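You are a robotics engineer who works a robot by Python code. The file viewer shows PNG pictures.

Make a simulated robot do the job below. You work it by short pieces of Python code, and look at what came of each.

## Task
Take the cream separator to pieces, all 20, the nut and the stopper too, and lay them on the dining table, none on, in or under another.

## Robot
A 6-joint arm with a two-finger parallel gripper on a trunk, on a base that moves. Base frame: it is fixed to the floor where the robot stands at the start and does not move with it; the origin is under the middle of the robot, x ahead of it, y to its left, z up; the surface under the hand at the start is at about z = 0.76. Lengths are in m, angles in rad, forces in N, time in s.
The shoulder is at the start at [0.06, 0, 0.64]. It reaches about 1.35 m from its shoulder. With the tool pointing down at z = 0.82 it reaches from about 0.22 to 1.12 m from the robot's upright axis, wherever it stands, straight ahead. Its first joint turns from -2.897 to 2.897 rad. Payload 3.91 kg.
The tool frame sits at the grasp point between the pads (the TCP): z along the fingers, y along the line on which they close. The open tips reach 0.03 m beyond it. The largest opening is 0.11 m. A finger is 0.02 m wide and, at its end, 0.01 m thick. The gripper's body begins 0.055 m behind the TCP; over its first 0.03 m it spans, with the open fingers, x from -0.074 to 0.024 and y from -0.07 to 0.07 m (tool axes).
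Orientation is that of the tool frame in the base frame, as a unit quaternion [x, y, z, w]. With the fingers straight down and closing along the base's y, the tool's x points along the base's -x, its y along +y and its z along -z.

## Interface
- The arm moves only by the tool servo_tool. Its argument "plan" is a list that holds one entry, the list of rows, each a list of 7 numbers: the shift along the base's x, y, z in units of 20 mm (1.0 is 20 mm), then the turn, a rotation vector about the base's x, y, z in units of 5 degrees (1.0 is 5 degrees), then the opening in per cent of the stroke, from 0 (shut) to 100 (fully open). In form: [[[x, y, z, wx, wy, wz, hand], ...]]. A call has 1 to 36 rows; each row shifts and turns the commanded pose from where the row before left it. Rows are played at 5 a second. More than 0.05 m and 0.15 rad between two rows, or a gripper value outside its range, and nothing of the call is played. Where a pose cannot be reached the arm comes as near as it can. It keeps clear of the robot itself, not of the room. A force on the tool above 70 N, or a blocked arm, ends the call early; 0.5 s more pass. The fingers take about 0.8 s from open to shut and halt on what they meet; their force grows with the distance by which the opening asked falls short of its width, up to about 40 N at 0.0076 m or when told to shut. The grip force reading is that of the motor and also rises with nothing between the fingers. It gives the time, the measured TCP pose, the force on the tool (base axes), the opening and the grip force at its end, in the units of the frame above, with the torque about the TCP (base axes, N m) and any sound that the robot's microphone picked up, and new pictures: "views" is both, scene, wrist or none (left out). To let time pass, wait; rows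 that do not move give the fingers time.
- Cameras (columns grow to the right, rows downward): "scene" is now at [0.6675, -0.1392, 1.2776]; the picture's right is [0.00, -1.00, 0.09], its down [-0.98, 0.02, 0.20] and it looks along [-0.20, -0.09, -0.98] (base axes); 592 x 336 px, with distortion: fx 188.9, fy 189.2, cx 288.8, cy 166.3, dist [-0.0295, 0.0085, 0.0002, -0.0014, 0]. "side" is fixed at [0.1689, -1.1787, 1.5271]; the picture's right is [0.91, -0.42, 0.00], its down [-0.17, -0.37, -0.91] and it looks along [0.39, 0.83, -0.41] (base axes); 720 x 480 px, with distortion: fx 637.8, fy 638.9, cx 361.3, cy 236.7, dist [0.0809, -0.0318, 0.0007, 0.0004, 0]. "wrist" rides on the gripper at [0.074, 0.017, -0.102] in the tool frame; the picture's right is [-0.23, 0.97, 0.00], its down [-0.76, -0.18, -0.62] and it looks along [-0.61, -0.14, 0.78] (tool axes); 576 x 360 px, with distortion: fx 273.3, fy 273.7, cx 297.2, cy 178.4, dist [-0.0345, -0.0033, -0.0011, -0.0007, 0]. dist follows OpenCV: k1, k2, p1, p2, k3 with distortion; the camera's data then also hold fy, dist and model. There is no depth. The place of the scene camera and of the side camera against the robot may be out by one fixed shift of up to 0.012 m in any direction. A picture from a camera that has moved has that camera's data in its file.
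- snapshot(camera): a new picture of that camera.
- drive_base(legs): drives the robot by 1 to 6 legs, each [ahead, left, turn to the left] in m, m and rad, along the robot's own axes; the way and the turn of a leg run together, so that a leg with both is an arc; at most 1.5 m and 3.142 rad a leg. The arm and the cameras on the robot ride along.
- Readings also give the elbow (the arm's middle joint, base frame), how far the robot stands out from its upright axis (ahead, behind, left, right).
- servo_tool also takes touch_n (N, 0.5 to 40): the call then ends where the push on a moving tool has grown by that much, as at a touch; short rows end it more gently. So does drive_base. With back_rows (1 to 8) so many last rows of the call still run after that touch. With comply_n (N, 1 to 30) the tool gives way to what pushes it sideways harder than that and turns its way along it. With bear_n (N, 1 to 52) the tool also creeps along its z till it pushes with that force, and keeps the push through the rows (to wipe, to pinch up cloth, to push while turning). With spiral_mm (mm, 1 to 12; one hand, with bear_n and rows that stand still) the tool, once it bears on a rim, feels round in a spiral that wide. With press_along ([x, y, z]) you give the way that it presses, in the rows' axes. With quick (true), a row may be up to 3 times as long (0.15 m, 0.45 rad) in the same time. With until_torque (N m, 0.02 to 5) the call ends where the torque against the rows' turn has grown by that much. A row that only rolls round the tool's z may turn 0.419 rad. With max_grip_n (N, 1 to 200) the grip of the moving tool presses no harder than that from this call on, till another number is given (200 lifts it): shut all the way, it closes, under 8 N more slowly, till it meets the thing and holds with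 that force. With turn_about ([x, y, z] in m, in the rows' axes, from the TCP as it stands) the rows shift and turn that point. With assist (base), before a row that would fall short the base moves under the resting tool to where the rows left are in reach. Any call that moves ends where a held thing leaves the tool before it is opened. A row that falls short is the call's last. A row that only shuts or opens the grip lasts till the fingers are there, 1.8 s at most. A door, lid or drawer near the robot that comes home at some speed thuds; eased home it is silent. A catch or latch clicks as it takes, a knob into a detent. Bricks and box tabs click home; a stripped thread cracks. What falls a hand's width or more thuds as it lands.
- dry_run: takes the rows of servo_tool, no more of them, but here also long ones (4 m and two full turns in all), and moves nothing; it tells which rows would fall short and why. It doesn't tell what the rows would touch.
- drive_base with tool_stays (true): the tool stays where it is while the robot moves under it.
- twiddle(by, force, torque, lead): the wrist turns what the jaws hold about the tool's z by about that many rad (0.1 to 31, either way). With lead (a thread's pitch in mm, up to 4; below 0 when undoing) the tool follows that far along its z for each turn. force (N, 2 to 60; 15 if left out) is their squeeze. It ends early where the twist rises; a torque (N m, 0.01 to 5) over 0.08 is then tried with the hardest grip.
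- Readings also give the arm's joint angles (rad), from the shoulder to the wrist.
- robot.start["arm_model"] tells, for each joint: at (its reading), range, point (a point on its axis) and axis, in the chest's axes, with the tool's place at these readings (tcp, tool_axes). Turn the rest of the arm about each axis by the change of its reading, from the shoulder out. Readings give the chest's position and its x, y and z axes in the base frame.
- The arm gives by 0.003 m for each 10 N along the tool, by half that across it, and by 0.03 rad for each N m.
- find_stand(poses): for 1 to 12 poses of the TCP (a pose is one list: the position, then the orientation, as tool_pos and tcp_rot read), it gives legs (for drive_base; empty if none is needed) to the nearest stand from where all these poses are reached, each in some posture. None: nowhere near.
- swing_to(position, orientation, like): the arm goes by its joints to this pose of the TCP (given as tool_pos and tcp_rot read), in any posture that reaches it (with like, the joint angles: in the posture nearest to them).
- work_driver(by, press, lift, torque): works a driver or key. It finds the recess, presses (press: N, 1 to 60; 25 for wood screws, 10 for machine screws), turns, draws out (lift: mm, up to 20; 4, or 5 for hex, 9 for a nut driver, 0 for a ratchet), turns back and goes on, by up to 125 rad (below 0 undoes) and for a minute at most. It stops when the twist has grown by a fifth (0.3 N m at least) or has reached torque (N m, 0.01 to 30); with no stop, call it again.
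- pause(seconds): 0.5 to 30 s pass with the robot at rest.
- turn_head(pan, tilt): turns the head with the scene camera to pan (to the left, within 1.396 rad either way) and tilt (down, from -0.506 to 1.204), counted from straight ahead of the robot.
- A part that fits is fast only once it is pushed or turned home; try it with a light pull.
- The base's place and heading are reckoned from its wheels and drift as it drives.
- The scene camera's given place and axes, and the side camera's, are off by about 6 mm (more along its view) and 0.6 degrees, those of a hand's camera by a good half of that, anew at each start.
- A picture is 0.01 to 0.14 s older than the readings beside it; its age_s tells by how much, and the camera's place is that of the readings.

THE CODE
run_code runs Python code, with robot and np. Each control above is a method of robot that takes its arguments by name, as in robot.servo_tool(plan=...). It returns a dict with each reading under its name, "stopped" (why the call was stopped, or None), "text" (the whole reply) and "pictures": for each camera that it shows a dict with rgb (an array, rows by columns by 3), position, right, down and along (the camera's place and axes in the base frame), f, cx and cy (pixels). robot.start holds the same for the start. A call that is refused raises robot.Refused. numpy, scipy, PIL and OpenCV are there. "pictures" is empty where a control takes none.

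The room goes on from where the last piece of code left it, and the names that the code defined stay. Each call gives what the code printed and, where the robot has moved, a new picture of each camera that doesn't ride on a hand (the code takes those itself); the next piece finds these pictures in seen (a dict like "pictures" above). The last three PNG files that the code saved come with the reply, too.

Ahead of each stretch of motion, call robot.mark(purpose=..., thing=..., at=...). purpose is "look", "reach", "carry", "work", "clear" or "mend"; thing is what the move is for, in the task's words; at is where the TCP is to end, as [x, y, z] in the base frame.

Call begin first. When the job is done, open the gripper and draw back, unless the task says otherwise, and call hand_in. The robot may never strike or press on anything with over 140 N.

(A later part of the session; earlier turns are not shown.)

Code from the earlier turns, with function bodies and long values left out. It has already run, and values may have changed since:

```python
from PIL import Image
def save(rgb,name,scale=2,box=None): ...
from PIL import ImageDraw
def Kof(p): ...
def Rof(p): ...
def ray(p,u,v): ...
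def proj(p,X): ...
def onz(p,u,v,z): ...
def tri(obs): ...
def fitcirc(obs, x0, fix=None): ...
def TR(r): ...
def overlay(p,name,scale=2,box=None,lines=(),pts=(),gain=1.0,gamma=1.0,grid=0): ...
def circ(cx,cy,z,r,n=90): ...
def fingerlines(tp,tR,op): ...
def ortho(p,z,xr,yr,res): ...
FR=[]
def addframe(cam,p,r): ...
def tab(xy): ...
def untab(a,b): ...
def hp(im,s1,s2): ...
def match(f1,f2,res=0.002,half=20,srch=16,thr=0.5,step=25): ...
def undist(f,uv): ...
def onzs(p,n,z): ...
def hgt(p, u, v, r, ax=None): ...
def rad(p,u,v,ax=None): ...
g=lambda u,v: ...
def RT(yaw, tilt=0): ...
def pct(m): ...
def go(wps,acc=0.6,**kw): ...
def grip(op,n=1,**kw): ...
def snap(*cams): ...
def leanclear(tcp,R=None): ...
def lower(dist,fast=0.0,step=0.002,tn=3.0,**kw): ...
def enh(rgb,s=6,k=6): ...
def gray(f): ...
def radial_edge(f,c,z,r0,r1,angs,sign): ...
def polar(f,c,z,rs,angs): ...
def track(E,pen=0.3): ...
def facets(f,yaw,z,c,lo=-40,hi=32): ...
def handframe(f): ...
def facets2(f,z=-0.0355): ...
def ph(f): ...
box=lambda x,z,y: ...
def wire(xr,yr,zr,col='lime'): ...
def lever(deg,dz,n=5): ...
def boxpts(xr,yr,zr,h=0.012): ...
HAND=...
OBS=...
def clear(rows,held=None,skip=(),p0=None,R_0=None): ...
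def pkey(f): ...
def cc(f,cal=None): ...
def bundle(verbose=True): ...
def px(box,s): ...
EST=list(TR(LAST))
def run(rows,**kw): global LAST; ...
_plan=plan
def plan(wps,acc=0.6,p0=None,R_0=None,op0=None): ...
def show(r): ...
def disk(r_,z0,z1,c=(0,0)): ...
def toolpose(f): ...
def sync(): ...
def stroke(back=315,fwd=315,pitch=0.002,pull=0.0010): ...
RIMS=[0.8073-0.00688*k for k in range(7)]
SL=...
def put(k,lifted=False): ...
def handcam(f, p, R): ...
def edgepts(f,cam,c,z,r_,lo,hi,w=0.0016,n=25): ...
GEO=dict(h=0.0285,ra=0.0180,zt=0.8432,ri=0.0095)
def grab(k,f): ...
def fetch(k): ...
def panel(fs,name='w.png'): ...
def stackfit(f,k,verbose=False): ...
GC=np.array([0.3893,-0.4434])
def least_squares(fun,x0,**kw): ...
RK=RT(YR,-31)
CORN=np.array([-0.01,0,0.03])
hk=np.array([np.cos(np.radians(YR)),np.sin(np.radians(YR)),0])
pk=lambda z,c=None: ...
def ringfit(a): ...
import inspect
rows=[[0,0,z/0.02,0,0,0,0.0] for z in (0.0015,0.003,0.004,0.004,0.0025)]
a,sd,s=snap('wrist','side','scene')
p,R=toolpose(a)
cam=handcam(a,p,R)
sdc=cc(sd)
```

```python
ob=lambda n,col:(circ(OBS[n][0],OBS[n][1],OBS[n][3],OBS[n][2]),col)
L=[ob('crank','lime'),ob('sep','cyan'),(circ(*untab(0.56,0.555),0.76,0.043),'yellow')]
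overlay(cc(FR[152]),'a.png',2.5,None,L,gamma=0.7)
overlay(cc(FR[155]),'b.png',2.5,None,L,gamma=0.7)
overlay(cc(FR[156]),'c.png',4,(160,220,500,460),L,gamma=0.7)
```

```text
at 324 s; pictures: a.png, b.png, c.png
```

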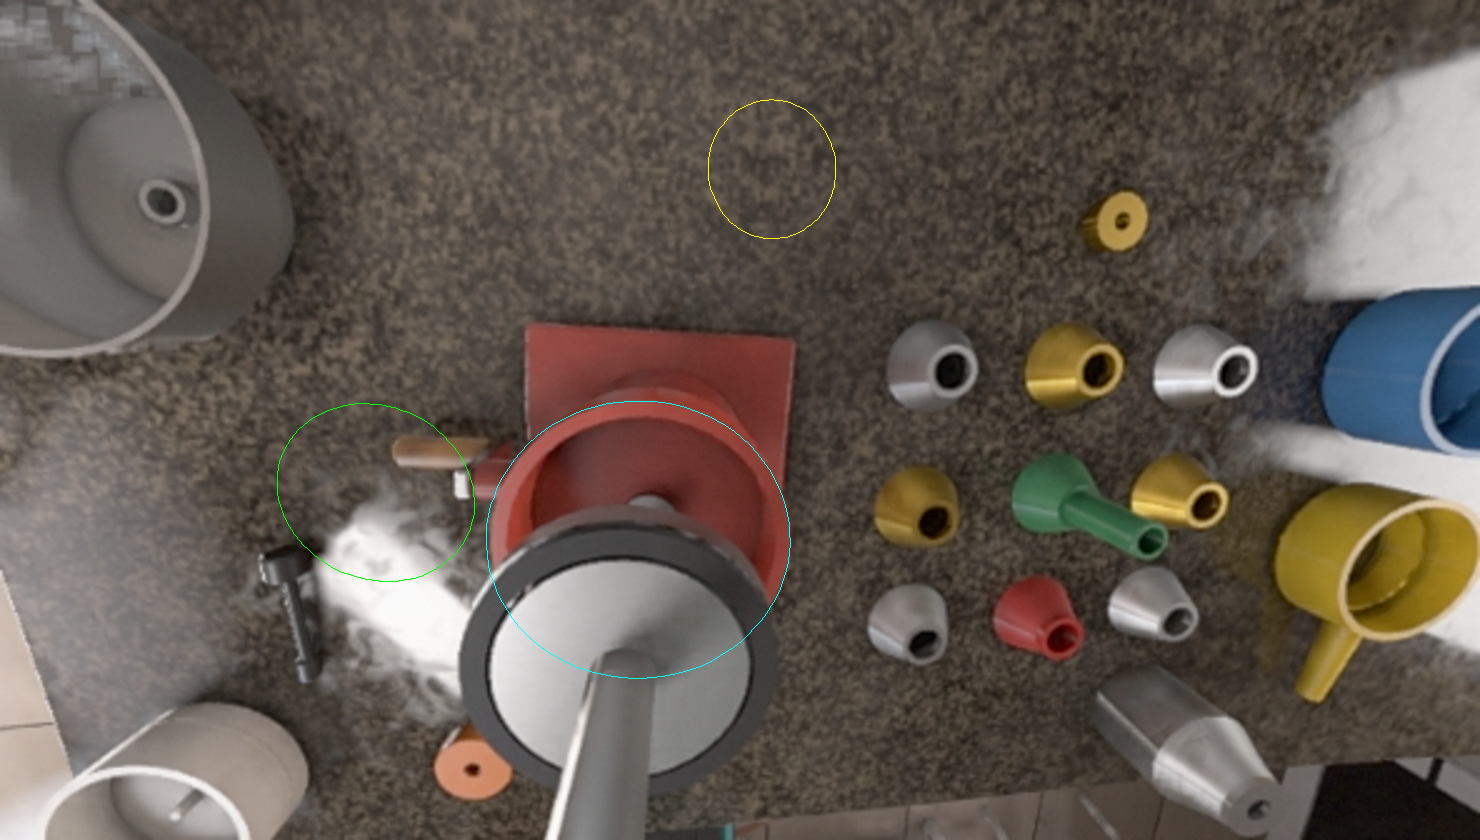

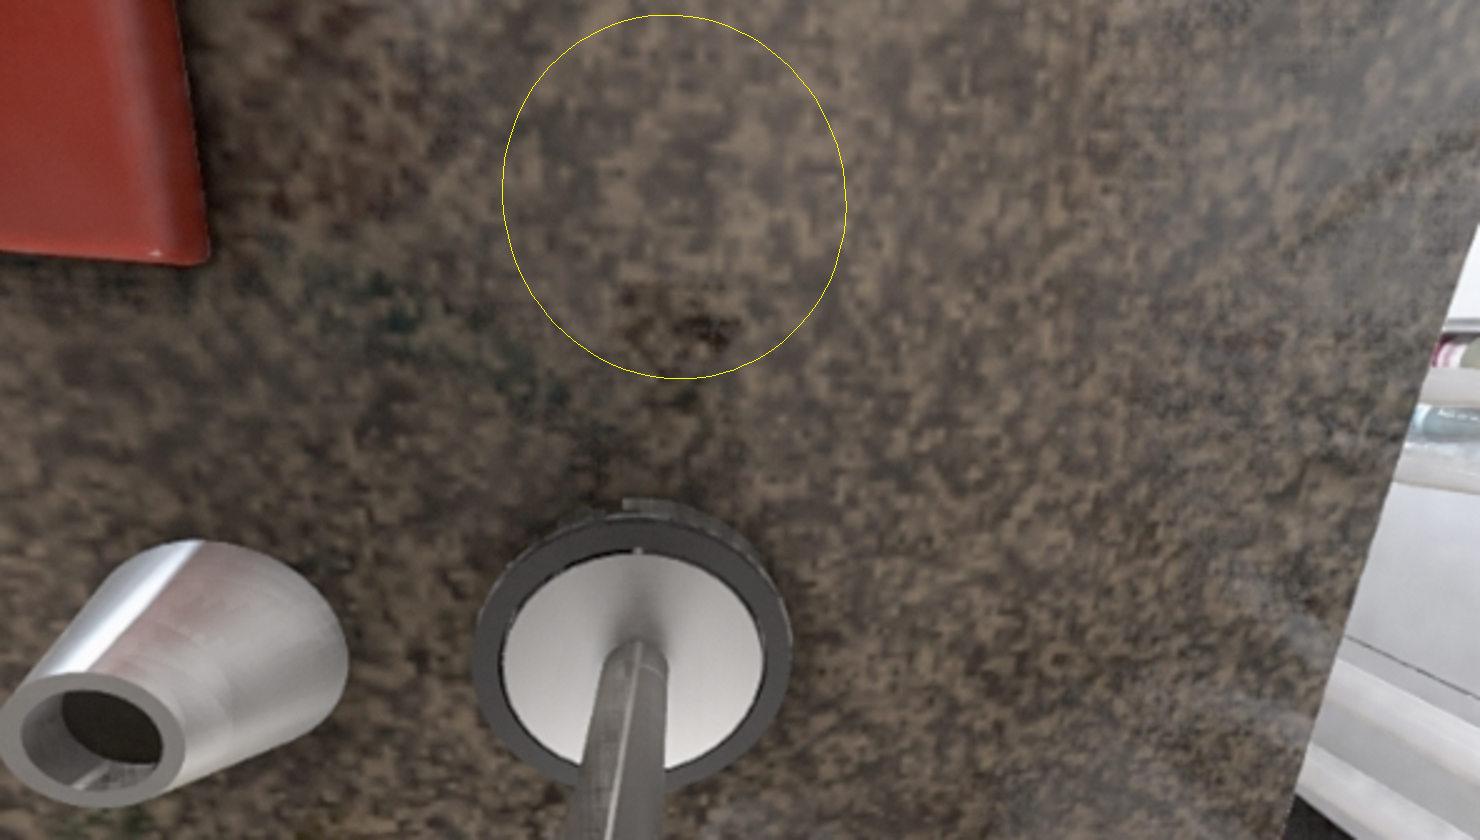

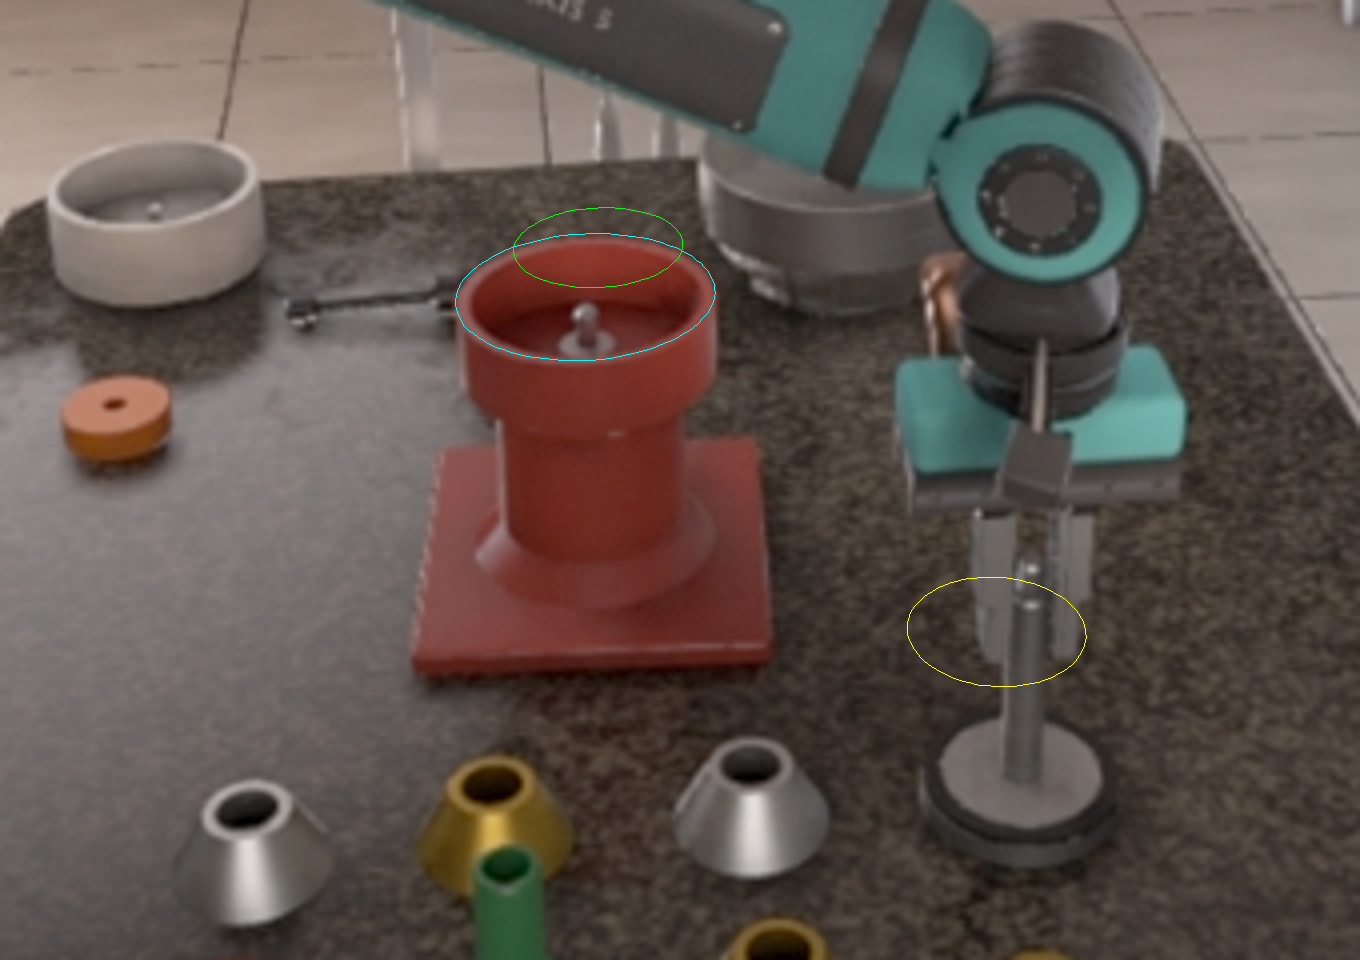

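```python
sync()
c0=(EST[0]+EST[1].apply(CORN))[:2]; print(c0, tab(c0))
tg=untab(0.555,0.55); h2=np.array(hk)[:2]/np.linalg.norm(np.array(hk)[:2]); print(h2)
robot.mark(purpose='carry',thing='rubber ring',at=pk(0.761,tg).round(4).tolist())
wps=[dict(p=pk(0.83,c0+0.006*h2),R=RK,v=0.10,b=0.02),dict(p=pk(0.915,c0+0.008*h2),v=0.12,b=0.022),dict(p=pk(0.915,tg),v=0.18,b=0.05),dict(p=pk(0.772,tg),v=0.16)]
rows=plan(wps,acc=0.45)
ringpts=np.vstack([RK.inv().apply(circ(0,0,-0.002,r_,72))+CORN for r_ in (0.0353,0.039,0.043)])
rr=[q[:6]+[77] for q in rows]
print(len(rows),clear(rr,held=ringpts,p0=EST[0],R_0=EST[1]),leanclear(pk(0.761,tg),RK))
print(robot.dry_run(plan=[rows])['text'][:300])
```

```text
[ 0.6365 -0.404 ] [0.5475 0.6745]
[0.304  0.9527]
16 [(('body', 'posttop'), 0.011, 0), (('body', 'post'), 0.014, 0), (('held', 'post'), 0.018, 4), (('held', 'posttop'), 0.02, 5)] 0.032
every row is in reach
at 324 s; pictures: scene, side
```

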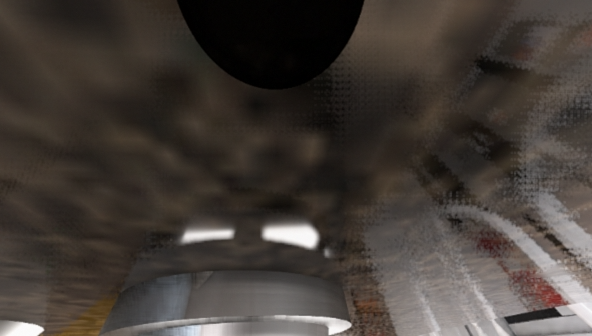

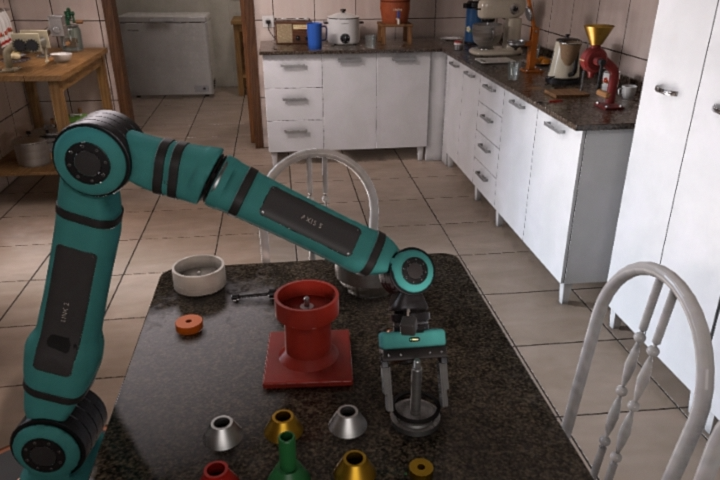

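```python
r=run(rows)
a,sd=snap('wrist','side')
p,R=toolpose(a);cam=handcam(a,p,R);print(p+R.apply(CORN))
overlay(cam,'w.png',2.5,None,[],gamma=0.7)
overlay(cc(sd),'sd.png',6.0,(280,280,480,450),[],gamma=0.6)
```

```text
t=328.0 p [ 0.6847 -0.2827  0.8055] yaw 72.4 z [-0.152 -0.493] F [-0.5, -0.2, 0.1] T [0.01, -0.02, 0.03] op 0.0844 g 10.5 stop: 
[ 0.6836 -0.2883  0.773 ]
at 328 s; pictures: scene, side, w.png, sd.png
```

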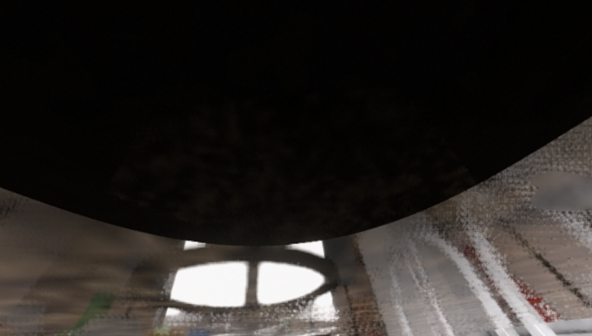

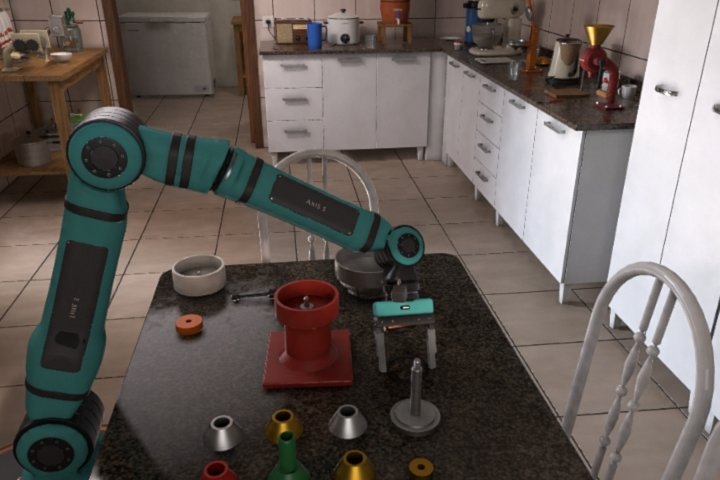

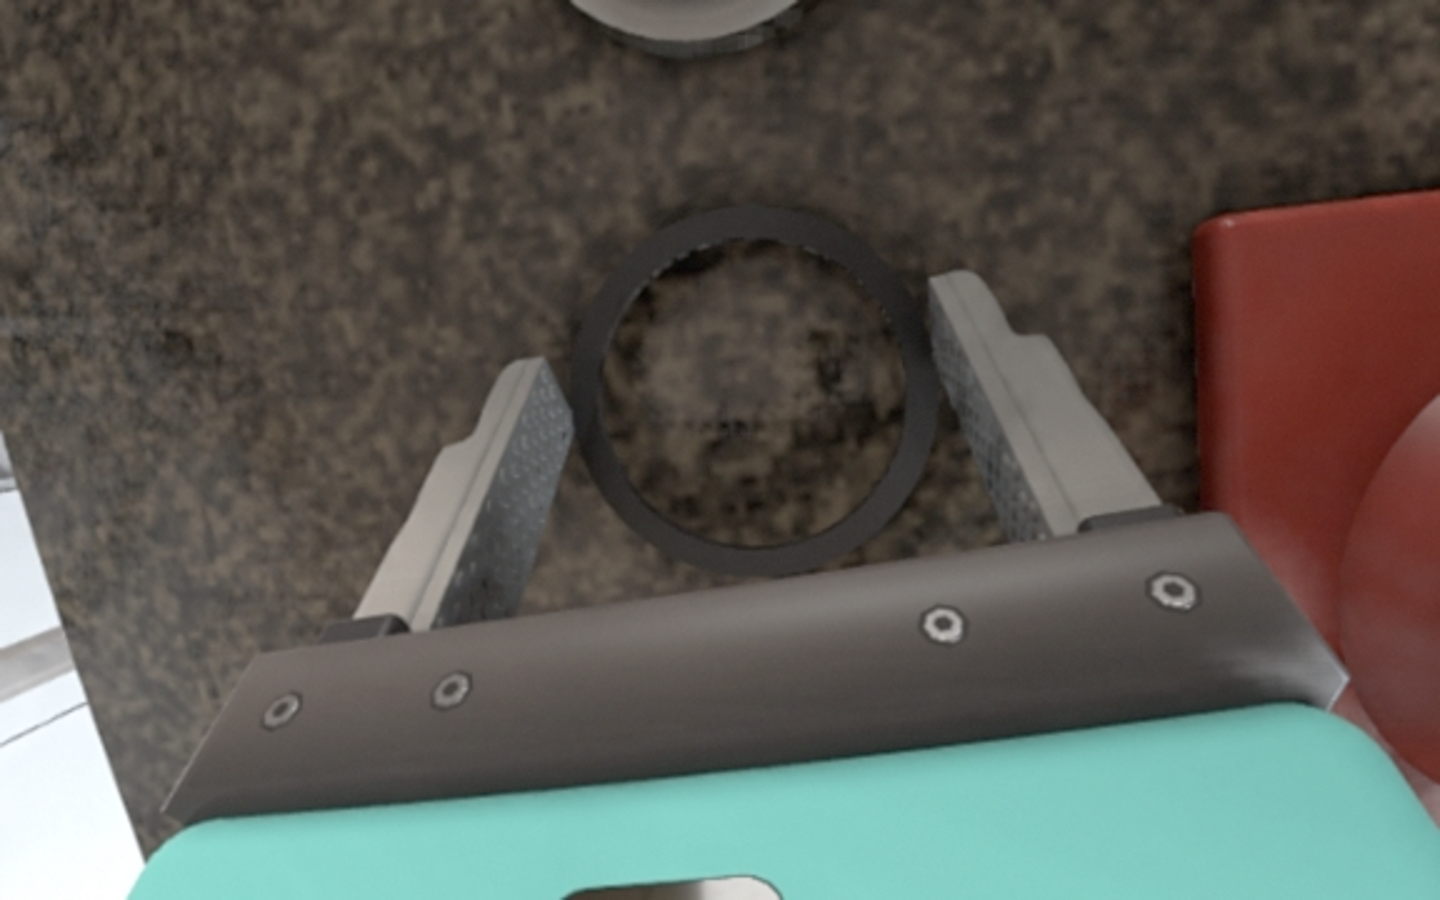

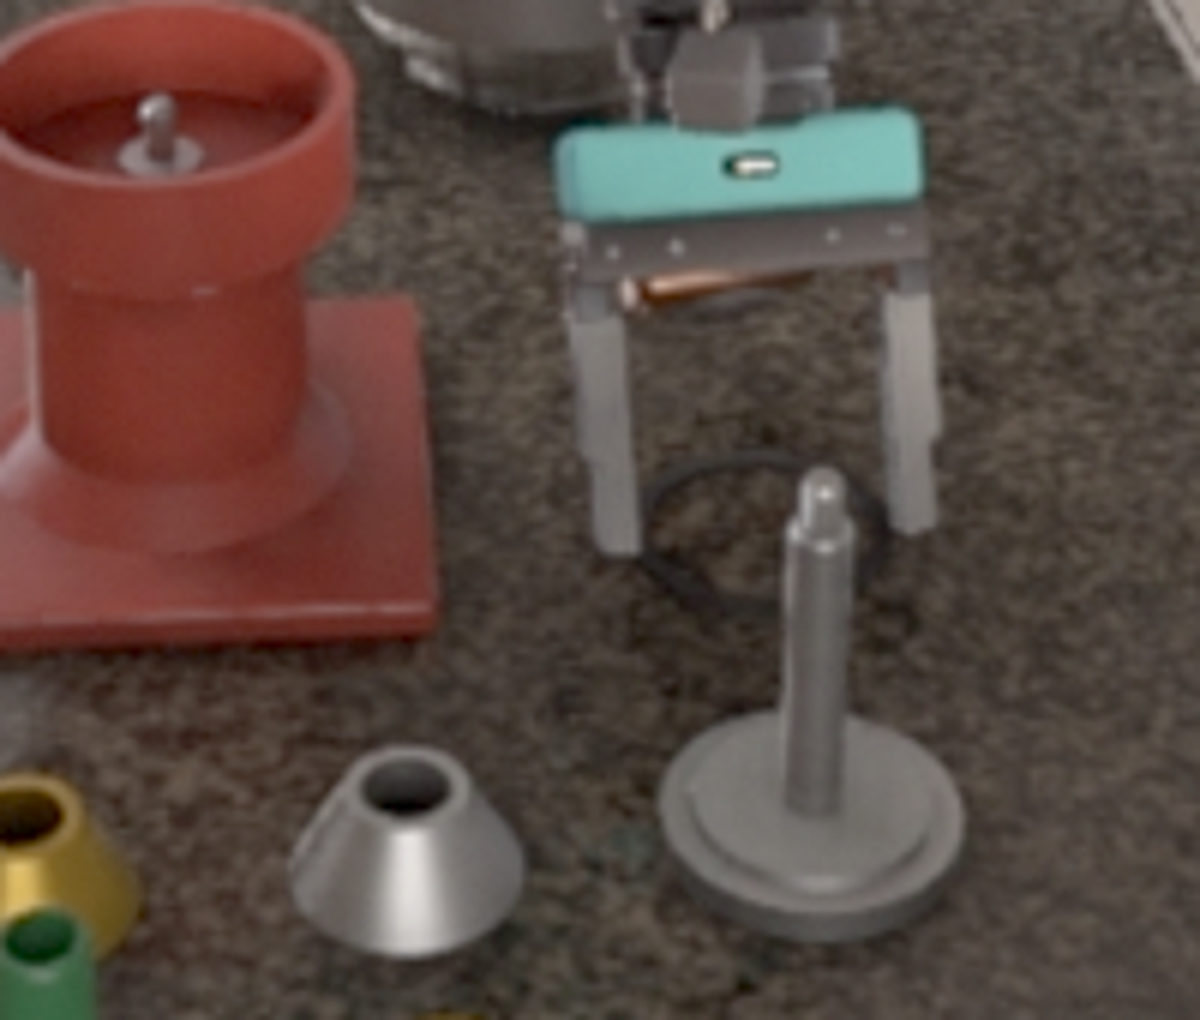

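```python
r=lower(0.0135,fast=0.007,step=0.0017,tn=2.5)
print(r['stopped'])
a,sd=snap('wrist','side')
p,R=toolpose(a);cam=handcam(a,p,R);print(p+R.apply(CORN), TR(r)[0]+TR(r)[1].apply(CORN))
overlay(cam,'w.png',2.5,None,[],gamma=0.7)
overlay(cc(sd),'sd.png',6.0,(280,280,480,450),[],gamma=0.6)
```

```text
t=330.1 p [ 0.684  -0.2821  0.7918] yaw 72.4 z [-0.152 -0.493] F [-0.1, 0.9, 2.0] T [-0.02, 0.04, -0.02] op 0.0844 g 10.3 stop: stopped in row 6: the force on the tool changed by as much a
stopped in row 6: the force on the tool changed by as much as was asked; the commanded pose now lies on the row's line, as far along as the tool got
[ 0.6821 -0.2888  0.7607] [ 0.682  -0.2887  0.7609]
at 330 s; pictures: scene, side, w.png, sd.png
```

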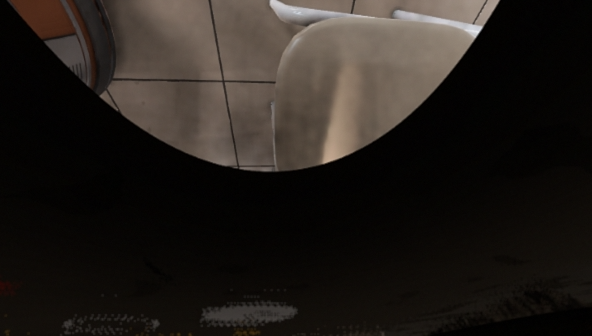

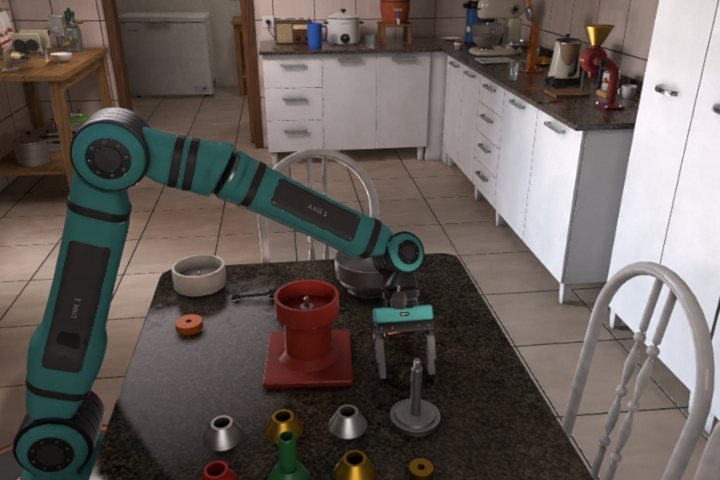

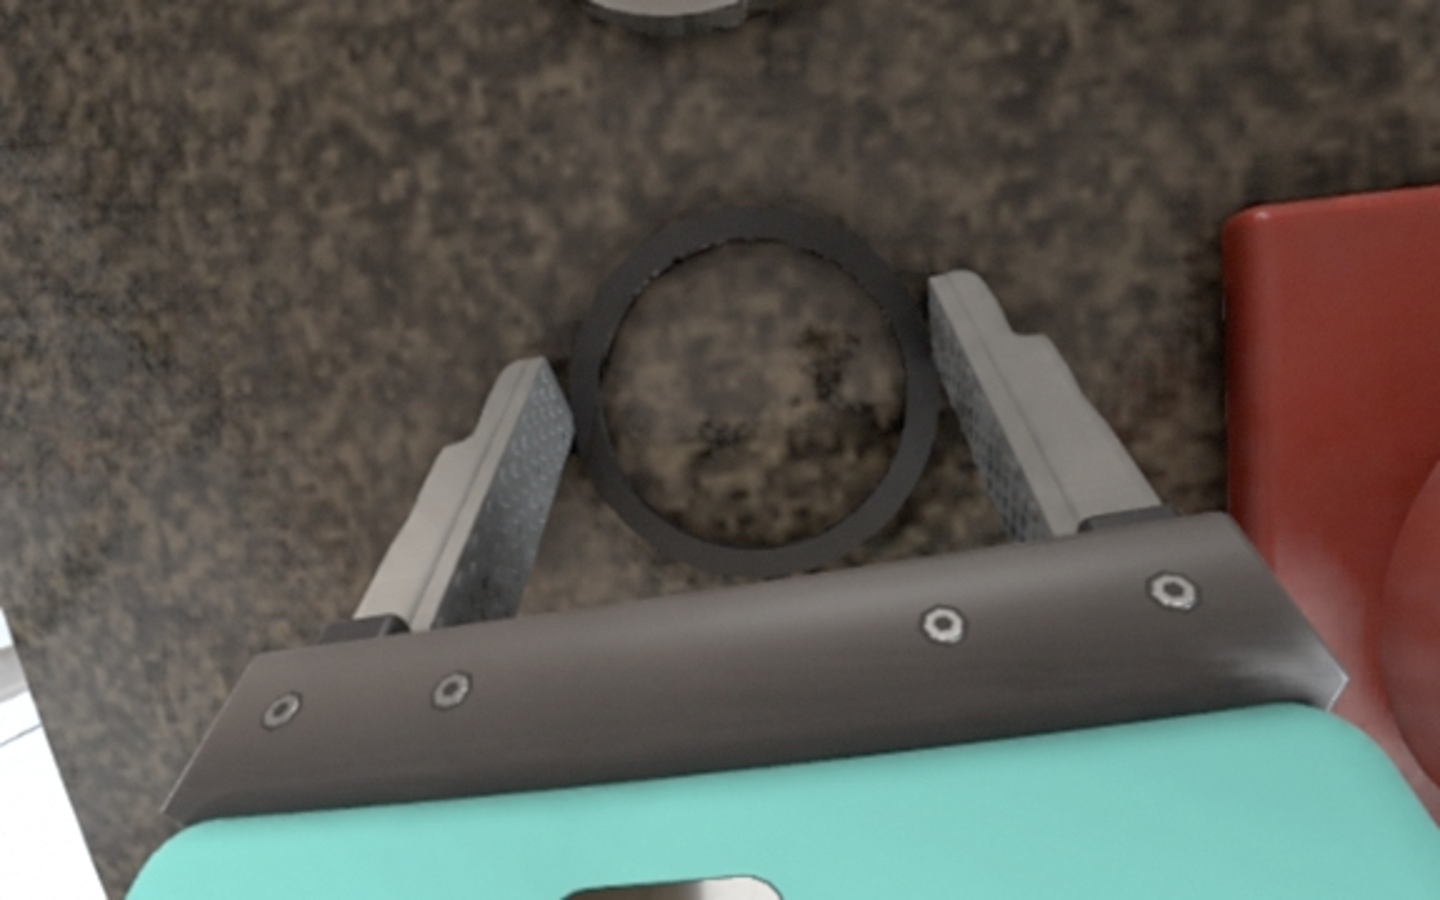

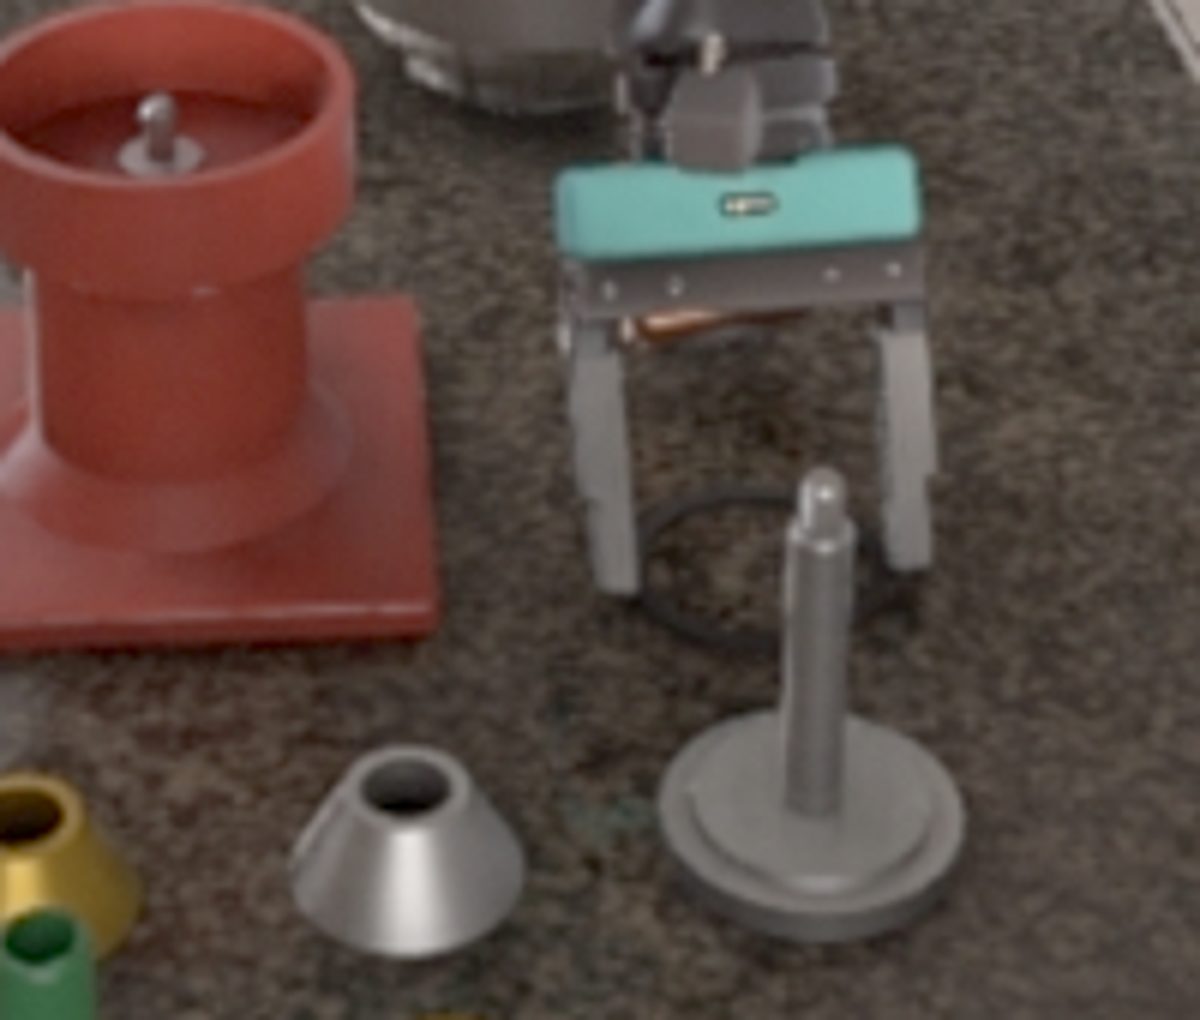

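```python
print('RIMS',RIMS); print('SL',SL); print('GEO',GEO); print('GC',GC)
print([(f['id'],f['cam'][:2],np.round(tab(f['tp'][:2]),2).tolist(),round(float(f['tp'][2]),3),round(f['op'],3)) for f in FR[:148]])
overlay(cc(sd),'sd.png',6.0,(180,390,460,480),[],gamma=0.7)
```

```text
RIMS [0.8073, 0.80042, 0.79354, 0.78666, 0.77978, 0.7729, 0.7662]
SL [array([ 0.4528, -0.5768]), array([ 0.3527, -0.5449]), array([ 0.2527, -0.513 ]), array([ 0.4862, -0.4721]), array([ 0.5197, -0.3673]), array([ 0.4196, -0.3353]), array([ 0.3196, -0.3034])]
GEO {'h': 0.0285, 'ra': 0.018, 'zt': 0.8445, 'ri': 0.0095}
GC [ 0.3893 -0.4434]
[(0, 'sc', [0.41, 0.43], 1.258, 0.11), (1, 'wr', [0.41, 0.43], 1.258, 0.11), (2, 'si', [0.41, 0.43], 1.258, 0.11), (3, 'wr', [0.31, 0.47], 1.186, 0.055), (4, 'sc', [0.31, 0.47], 1.186, 0.055), (5, 'si', [0.31, 0.47], 1.186, 0.055), (6, 'wr', [0.35, 0.47], 1.285, 0.023), (7, 'sc', [0.35, 0.47], 1.285, 0.023), (8, 'si', [0.35, 0.47], 1.285, 0.023), (9, 'wr', [0.52, 0.19], 0.889, 0.023), (10, 'sc', [0.52, 0.19], 0.889, 0.023), (11, 'si', [0.52, 0.19], 0.889, 0.023), (12, 'wr', [0.53, 0.19], 0.88, 0.044), (13, 'sc', [0.53, 0.19], 0.88, 0.044), (14, 'si', [0.53, 0.19], 0.88, 0.044), (15, 'wr', [0.53, 0.19], 0.88, 0.023), (16, 'sc', [0.53, 0.19], 0.88, 0.023), (17, 'wr', [0.53, 0.19], 0.883, 0.023), (18, 'sc', [0.53, 0.19], 0.883, 0.023), (19, 'wr', [0.53, 0.19], 0.88, 0.023), (20, 'sc', [0.53, 0.19], 0.88, 0.023), (21, 'wr', [0.53, 0.19], 0.88, 0.023), (22, 'sc', [0.53, 0.19], 0.88, 0.023), (23, 'wr', [0.53, 0.19], 0.88, 0.023), (24, 'sc', [0.53, 0.19], 0.88, 0.023), (25, 'wr', [0.53, 0.19], 0.88, 0.023), (26, 'sc', [0.53, 0.19], 0.88, 0.023), (27, 'wr', [0.53, 0.19], 0.88, 0.023), (28, 'wr', [0.53, 0.19], 0.879, 0.023), (29, 'wr', [0.53, 0.19], 0.879, 0.023), (30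, 'wr', [0.53, 0.19], 0.877, 0.023), (31, 'sc', [0.53, 0.19], 0.877, 0.023), (32, 'wr', [0.53, 0.19], 0.859, 0.046), (33, 'sc', [0.53, 0.19], 0.859, 0.046), (34, 'si', [0.53, 0.19], 0.859, 0.046), (35, 'wr', [0.53, 0.19], 0.985, 0.023), (36, 'sc', [0.53, 0.19], 0.985, 0.023), (37, 'si', [0.53, 0.19], 0.985, 0.023), (38, 'wr', [0.29, 0.21], 0.789, 0.023), (39, 'sc', [0.29, 0.21], 0.789, 0.023), (40, 'wr', [0.29, 0.21], 0.789, 0.037), (41, 'wr', [0.29, 0.21], 0.789, 0.037), (42, 'wr', [0.37, 0.47], 1.122, 0.074), (43, 'sc', [0.37, 0.47], 1.122, 0.074), (44, 'si', [0.37, 0.47], 1.122, 0.074), (45, 'wr', [0.37, 0.47], 1.112, 0.058), (46, 'sc', [0.37, 0.47], 1.112, 0.058), (47, 'si', [0.37, 0.47], 1.112, 0.058), (48, 'wr', [0.37, 0.41], 1.092, 0.006), (49, 'sc', [0.37, 0.41], 1.092, 0.006), (50, 'si', [0.37, 0.41], 1.092, 0.006), (51, 'wr', [0.13, 0.07], 0.819, 0.006), (52, 'sc', [0.13, 0.07], 0.819, 0.006), (53, 'wr', [0.37, 0.42], 1.075, 0.026), (54, 'sc', [0.37, 0.42], 1.075, 0.026), (55, 'si', [0.37, 0.42], 1.075, 0.026), (56, 'wr', [0.37, 0.41], 1.088, 0.004), (57, 'sc', [0.37, 0.41], 1.088, 0.004), (58, 'si', [0.37, 0.41], 1.088, 0.004), (59, 'wr', [0.26, 1.01], 0.82, 0.004), (60, 'sc', [0.26, 1.01], 0.82, 0.004), (61, 'wr', [0.37, 0.42], 1.021, 0.014), (62, 'sc', [0.37, 0.42], 1.021, 0.014), (63, 'si', [0.37, 0.42], 1.021, 0.014), (64, 'wr', [0.37, 0.42], 0.995, 0.011), (65, 'wr', [0.37, 0.41], 1.101, 0.006), (66, 'sc', [0.37, 0.41], 1.101, 0.006), (67, 'si', [0.37, 0.41], 1.101, 0.006), (68, 'wr', [0.43, 1.01], 0.831, 0.006), (69, 'sc', [0.43, 1.01], 0.831, 0.006), (70, 'wr', [0.37, 0.47], 1.055, 0.057), (71, 'sc', [0.37, 0.47], 1.055, 0.057), (72, 'si', [0.37, 0.47], 1.055, 0.057), (73, 'wr', [0.37, 0.47], 1.028, 0.036), (74, 'si', [0.37, 0.47], 1.028, 0.036), (75, 'wr',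 [0.37, 0.47], 1.028, 0.036), (76, 'si', [0.37, 0.47], 1.028, 0.036), (77, 'wr', [0.37, 0.47], 1.029, 0.036), (78, 'si', [0.37, 0.47], 1.029, 0.036), (79, 'wr', [0.37, 0.47], 1.031, 0.035), (80, 'wr', [0.37, 0.47], 1.031, 0.035), (81, 'wr', [0.37, 0.47], 1.034, 0.035), (82, 'wr', [0.37, 0.47], 1.036, 0.035), (83, 'wr', [0.37, 0.47], 1.039, 0.035), (84, 'wr', [0.53, 0.8], 0.793, 0.035), (85, 'sc', [0.53, 0.8], 0.793, 0.035), (86, 'wr', [0.37, 0.47], 0.969, 0.102), (87, 'wr', [0.37, 0.47], 0.999, 0.084), (88, 'sc', [0.37, 0.47], 0.999, 0.084), (89, 'si', [0.37, 0.47], 0.999, 0.084), (90, 'wr', [0.37, 0.47], 1.104, 0.084), (91, 'sc', [0.37, 0.47], 1.104, 0.084), (92, 'si', [0.37, 0.47], 1.104, 0.084), (93, 'wr', [0.11, 0.9], 0.829, 0.084), (94, 'sc', [0.11, 0.9], 0.829, 0.084), (95, 'wr', [0.37, 0.47], 1.046, 0.049), (96, 'sc', [0.37, 0.47], 1.046, 0.049), (97, 'si', [0.37, 0.47], 1.046, 0.049), (98, 'wr', [0.37, 0.48], 1.085, 0.035), (99, 'sc', [0.37, 0.48], 1.085, 0.035), (100, 'si', [0.37, 0.48], 1.085, 0.035), (101, 'wr', [0.22, 0.79], 0.82, 0.035), (102, 'sc', [0.22, 0.79], 0.82, 0.035), (103, 'wr', [0.37, 0.47], 1.02, 0.041), (104, 'sc', [0.37, 0.47], 1.02, 0.041), (105, 'si', [0.37, 0.47], 1.02, 0.041), (106, 'wr', [0.37, 0.47], 1.007, 0.025), (107, 'wr', [0.37, 0.47], 1.041, 0.025), (108, 'sc', [0.37, 0.47], 1.041, 0.025), (109, 'si', [0.37, 0.47], 1.041, 0.025), (110, 'wr', [0.37, 0.47], 1.134, 0.025), (111, 'sc', [0.37, 0.47], 1.134, 0.025), (112, 'si', [0.37, 0.47], 1.134, 0.025), (113, 'wr', [0.32, 0.79], 0.866, 0.025), (114, 'sc', [0.32, 0.79], 0.866, 0.025), (115, 'wr', [0.32, 0.79], 0.834, 0.082), (116, 'sc', [0.32, 0.79], 0.834, 0.082), (117, 'si', [0.32, 0.79], 0.834, 0.082), (118, 'wr', [0.32, 0.79], 0.888, 0.067), (119, 'sc', [0.32, 0.79], 0.888, 0.067),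 (120, 'si', [0.32, 0.79], 0.888, 0.067), (121, 'wr', [0.43, 0.9], 0.792, 0.067), (122, 'wr', [0.43, 0.9], 0.792, 0.082), (123, 'wr', [0.32, 0.78], 0.828, 0.082), (124, 'sc', [0.32, 0.78], 0.828, 0.082), (125, 'wr', [0.32, 0.9], 0.789, 0.067), (126, 'wr', [0.32, 0.9], 0.791, 0.082), (127, 'wr', [0.32, 0.79], 0.821, 0.082), (128, 'sc', [0.32, 0.79], 0.821, 0.082), (129, 'wr', [0.21, 0.89], 0.79, 0.067), (130, 'wr', [0.21, 0.89], 0.79, 0.082), (131, 'wr', [0.32, 0.79], 0.815, 0.082), (132, 'sc', [0.32, 0.79], 0.815, 0.082), (133, 'wr', [0.42, 0.79], 0.79, 0.067), (134, 'wr', [0.42, 0.79], 0.79, 0.081), (135, 'wr', [0.32, 0.79], 0.805, 0.081), (136, 'sc', [0.32, 0.79], 0.805, 0.081), (137, 'wr', [0.43, 0.67], 0.79, 0.067), (138, 'wr', [0.43, 0.67], 0.79, 0.081), (139, 'wr', [0.32, 0.79], 0.801, 0.081), (140, 'sc', [0.32, 0.79], 0.801, 0.081), (141, 'wr', [0.32, 0.68], 0.79, 0.067), (142, 'wr', [0.32, 0.67], 0.792, 0.082), (143, 'wr', [0.32, 0.79], 0.793, 0.082), (144, 'sc', [0.32, 0.79], 0.793, 0.082), (145, 'wr', [0.32, 0.79], 0.835, 0.067), (146, 'sc', [0.32, 0.79], 0.835, 0.067), (147, 'wr', [0.21, 0.67], 0.791, 0.082)]
at 330 s; pictures: sd.png
```

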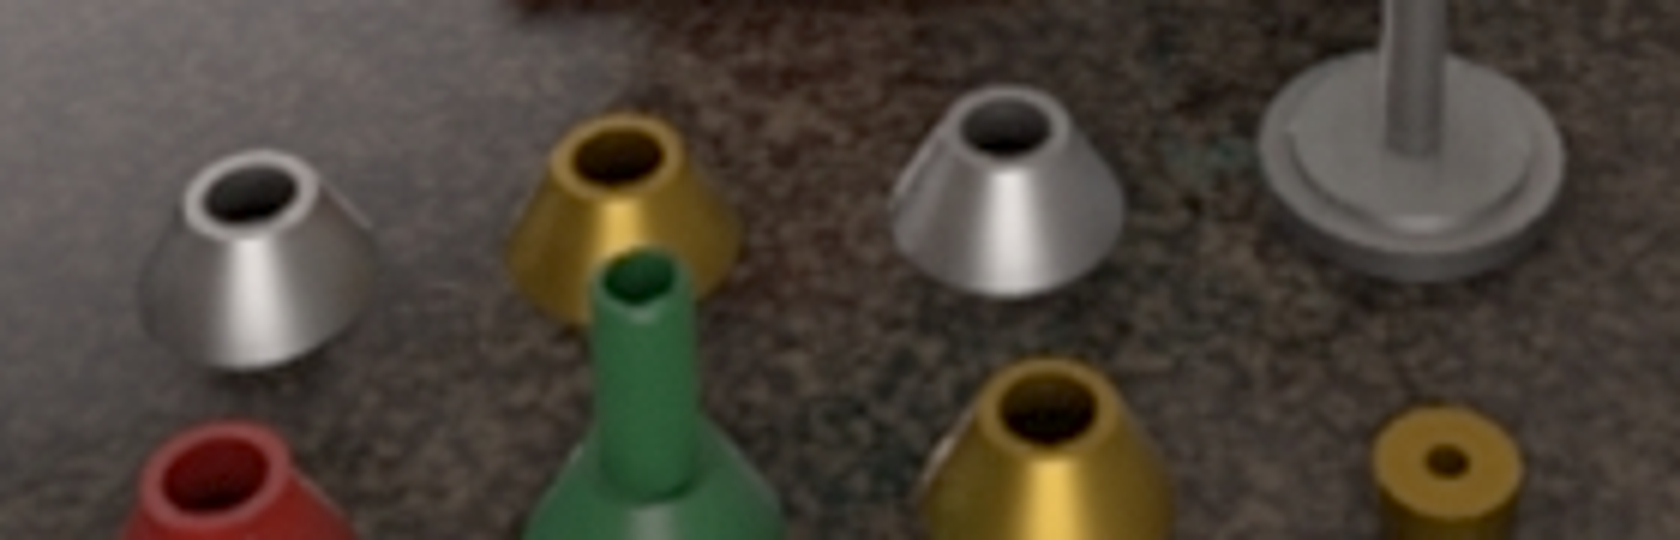

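```python
def crop(i,box,sc,g=0.7):
    a=np.asarray(FR[i]['rgb']).astype(float)/255
    im=Image.fromarray((np.clip(a**g,0,1)*255).astype(np.uint8)).crop(box)
    im=im.resize((int(im.size[0]*sc),int(im.size[1]*sc)),Image.BICUBIC); ImageDraw.Draw(im).text((4,4),str(i),fill='yellow'); return im
def row(ims,name):
    W_=sum(i.size[0] for i in ims);H_=max(i.size[1] for i in ims);o=Image.new('RGB',(W_,H_));x=0
    for i in ims:o.paste(i,(x,0));x+=i.size[0]
    o.save(name)
row([crop(i,(265,130,350,320),4.5) for i in (72,92,97,100)],'a.png')
row([crop(i,(265,130,350,320),4.5) for i in (105,109,112,150)],'b.png')
row([crop(i,(255,60,365,400),2.8) for i in (2,8,44,50,58)],'c.png')
```

```text
at 330 s; pictures: a.png, b.png, c.png
```

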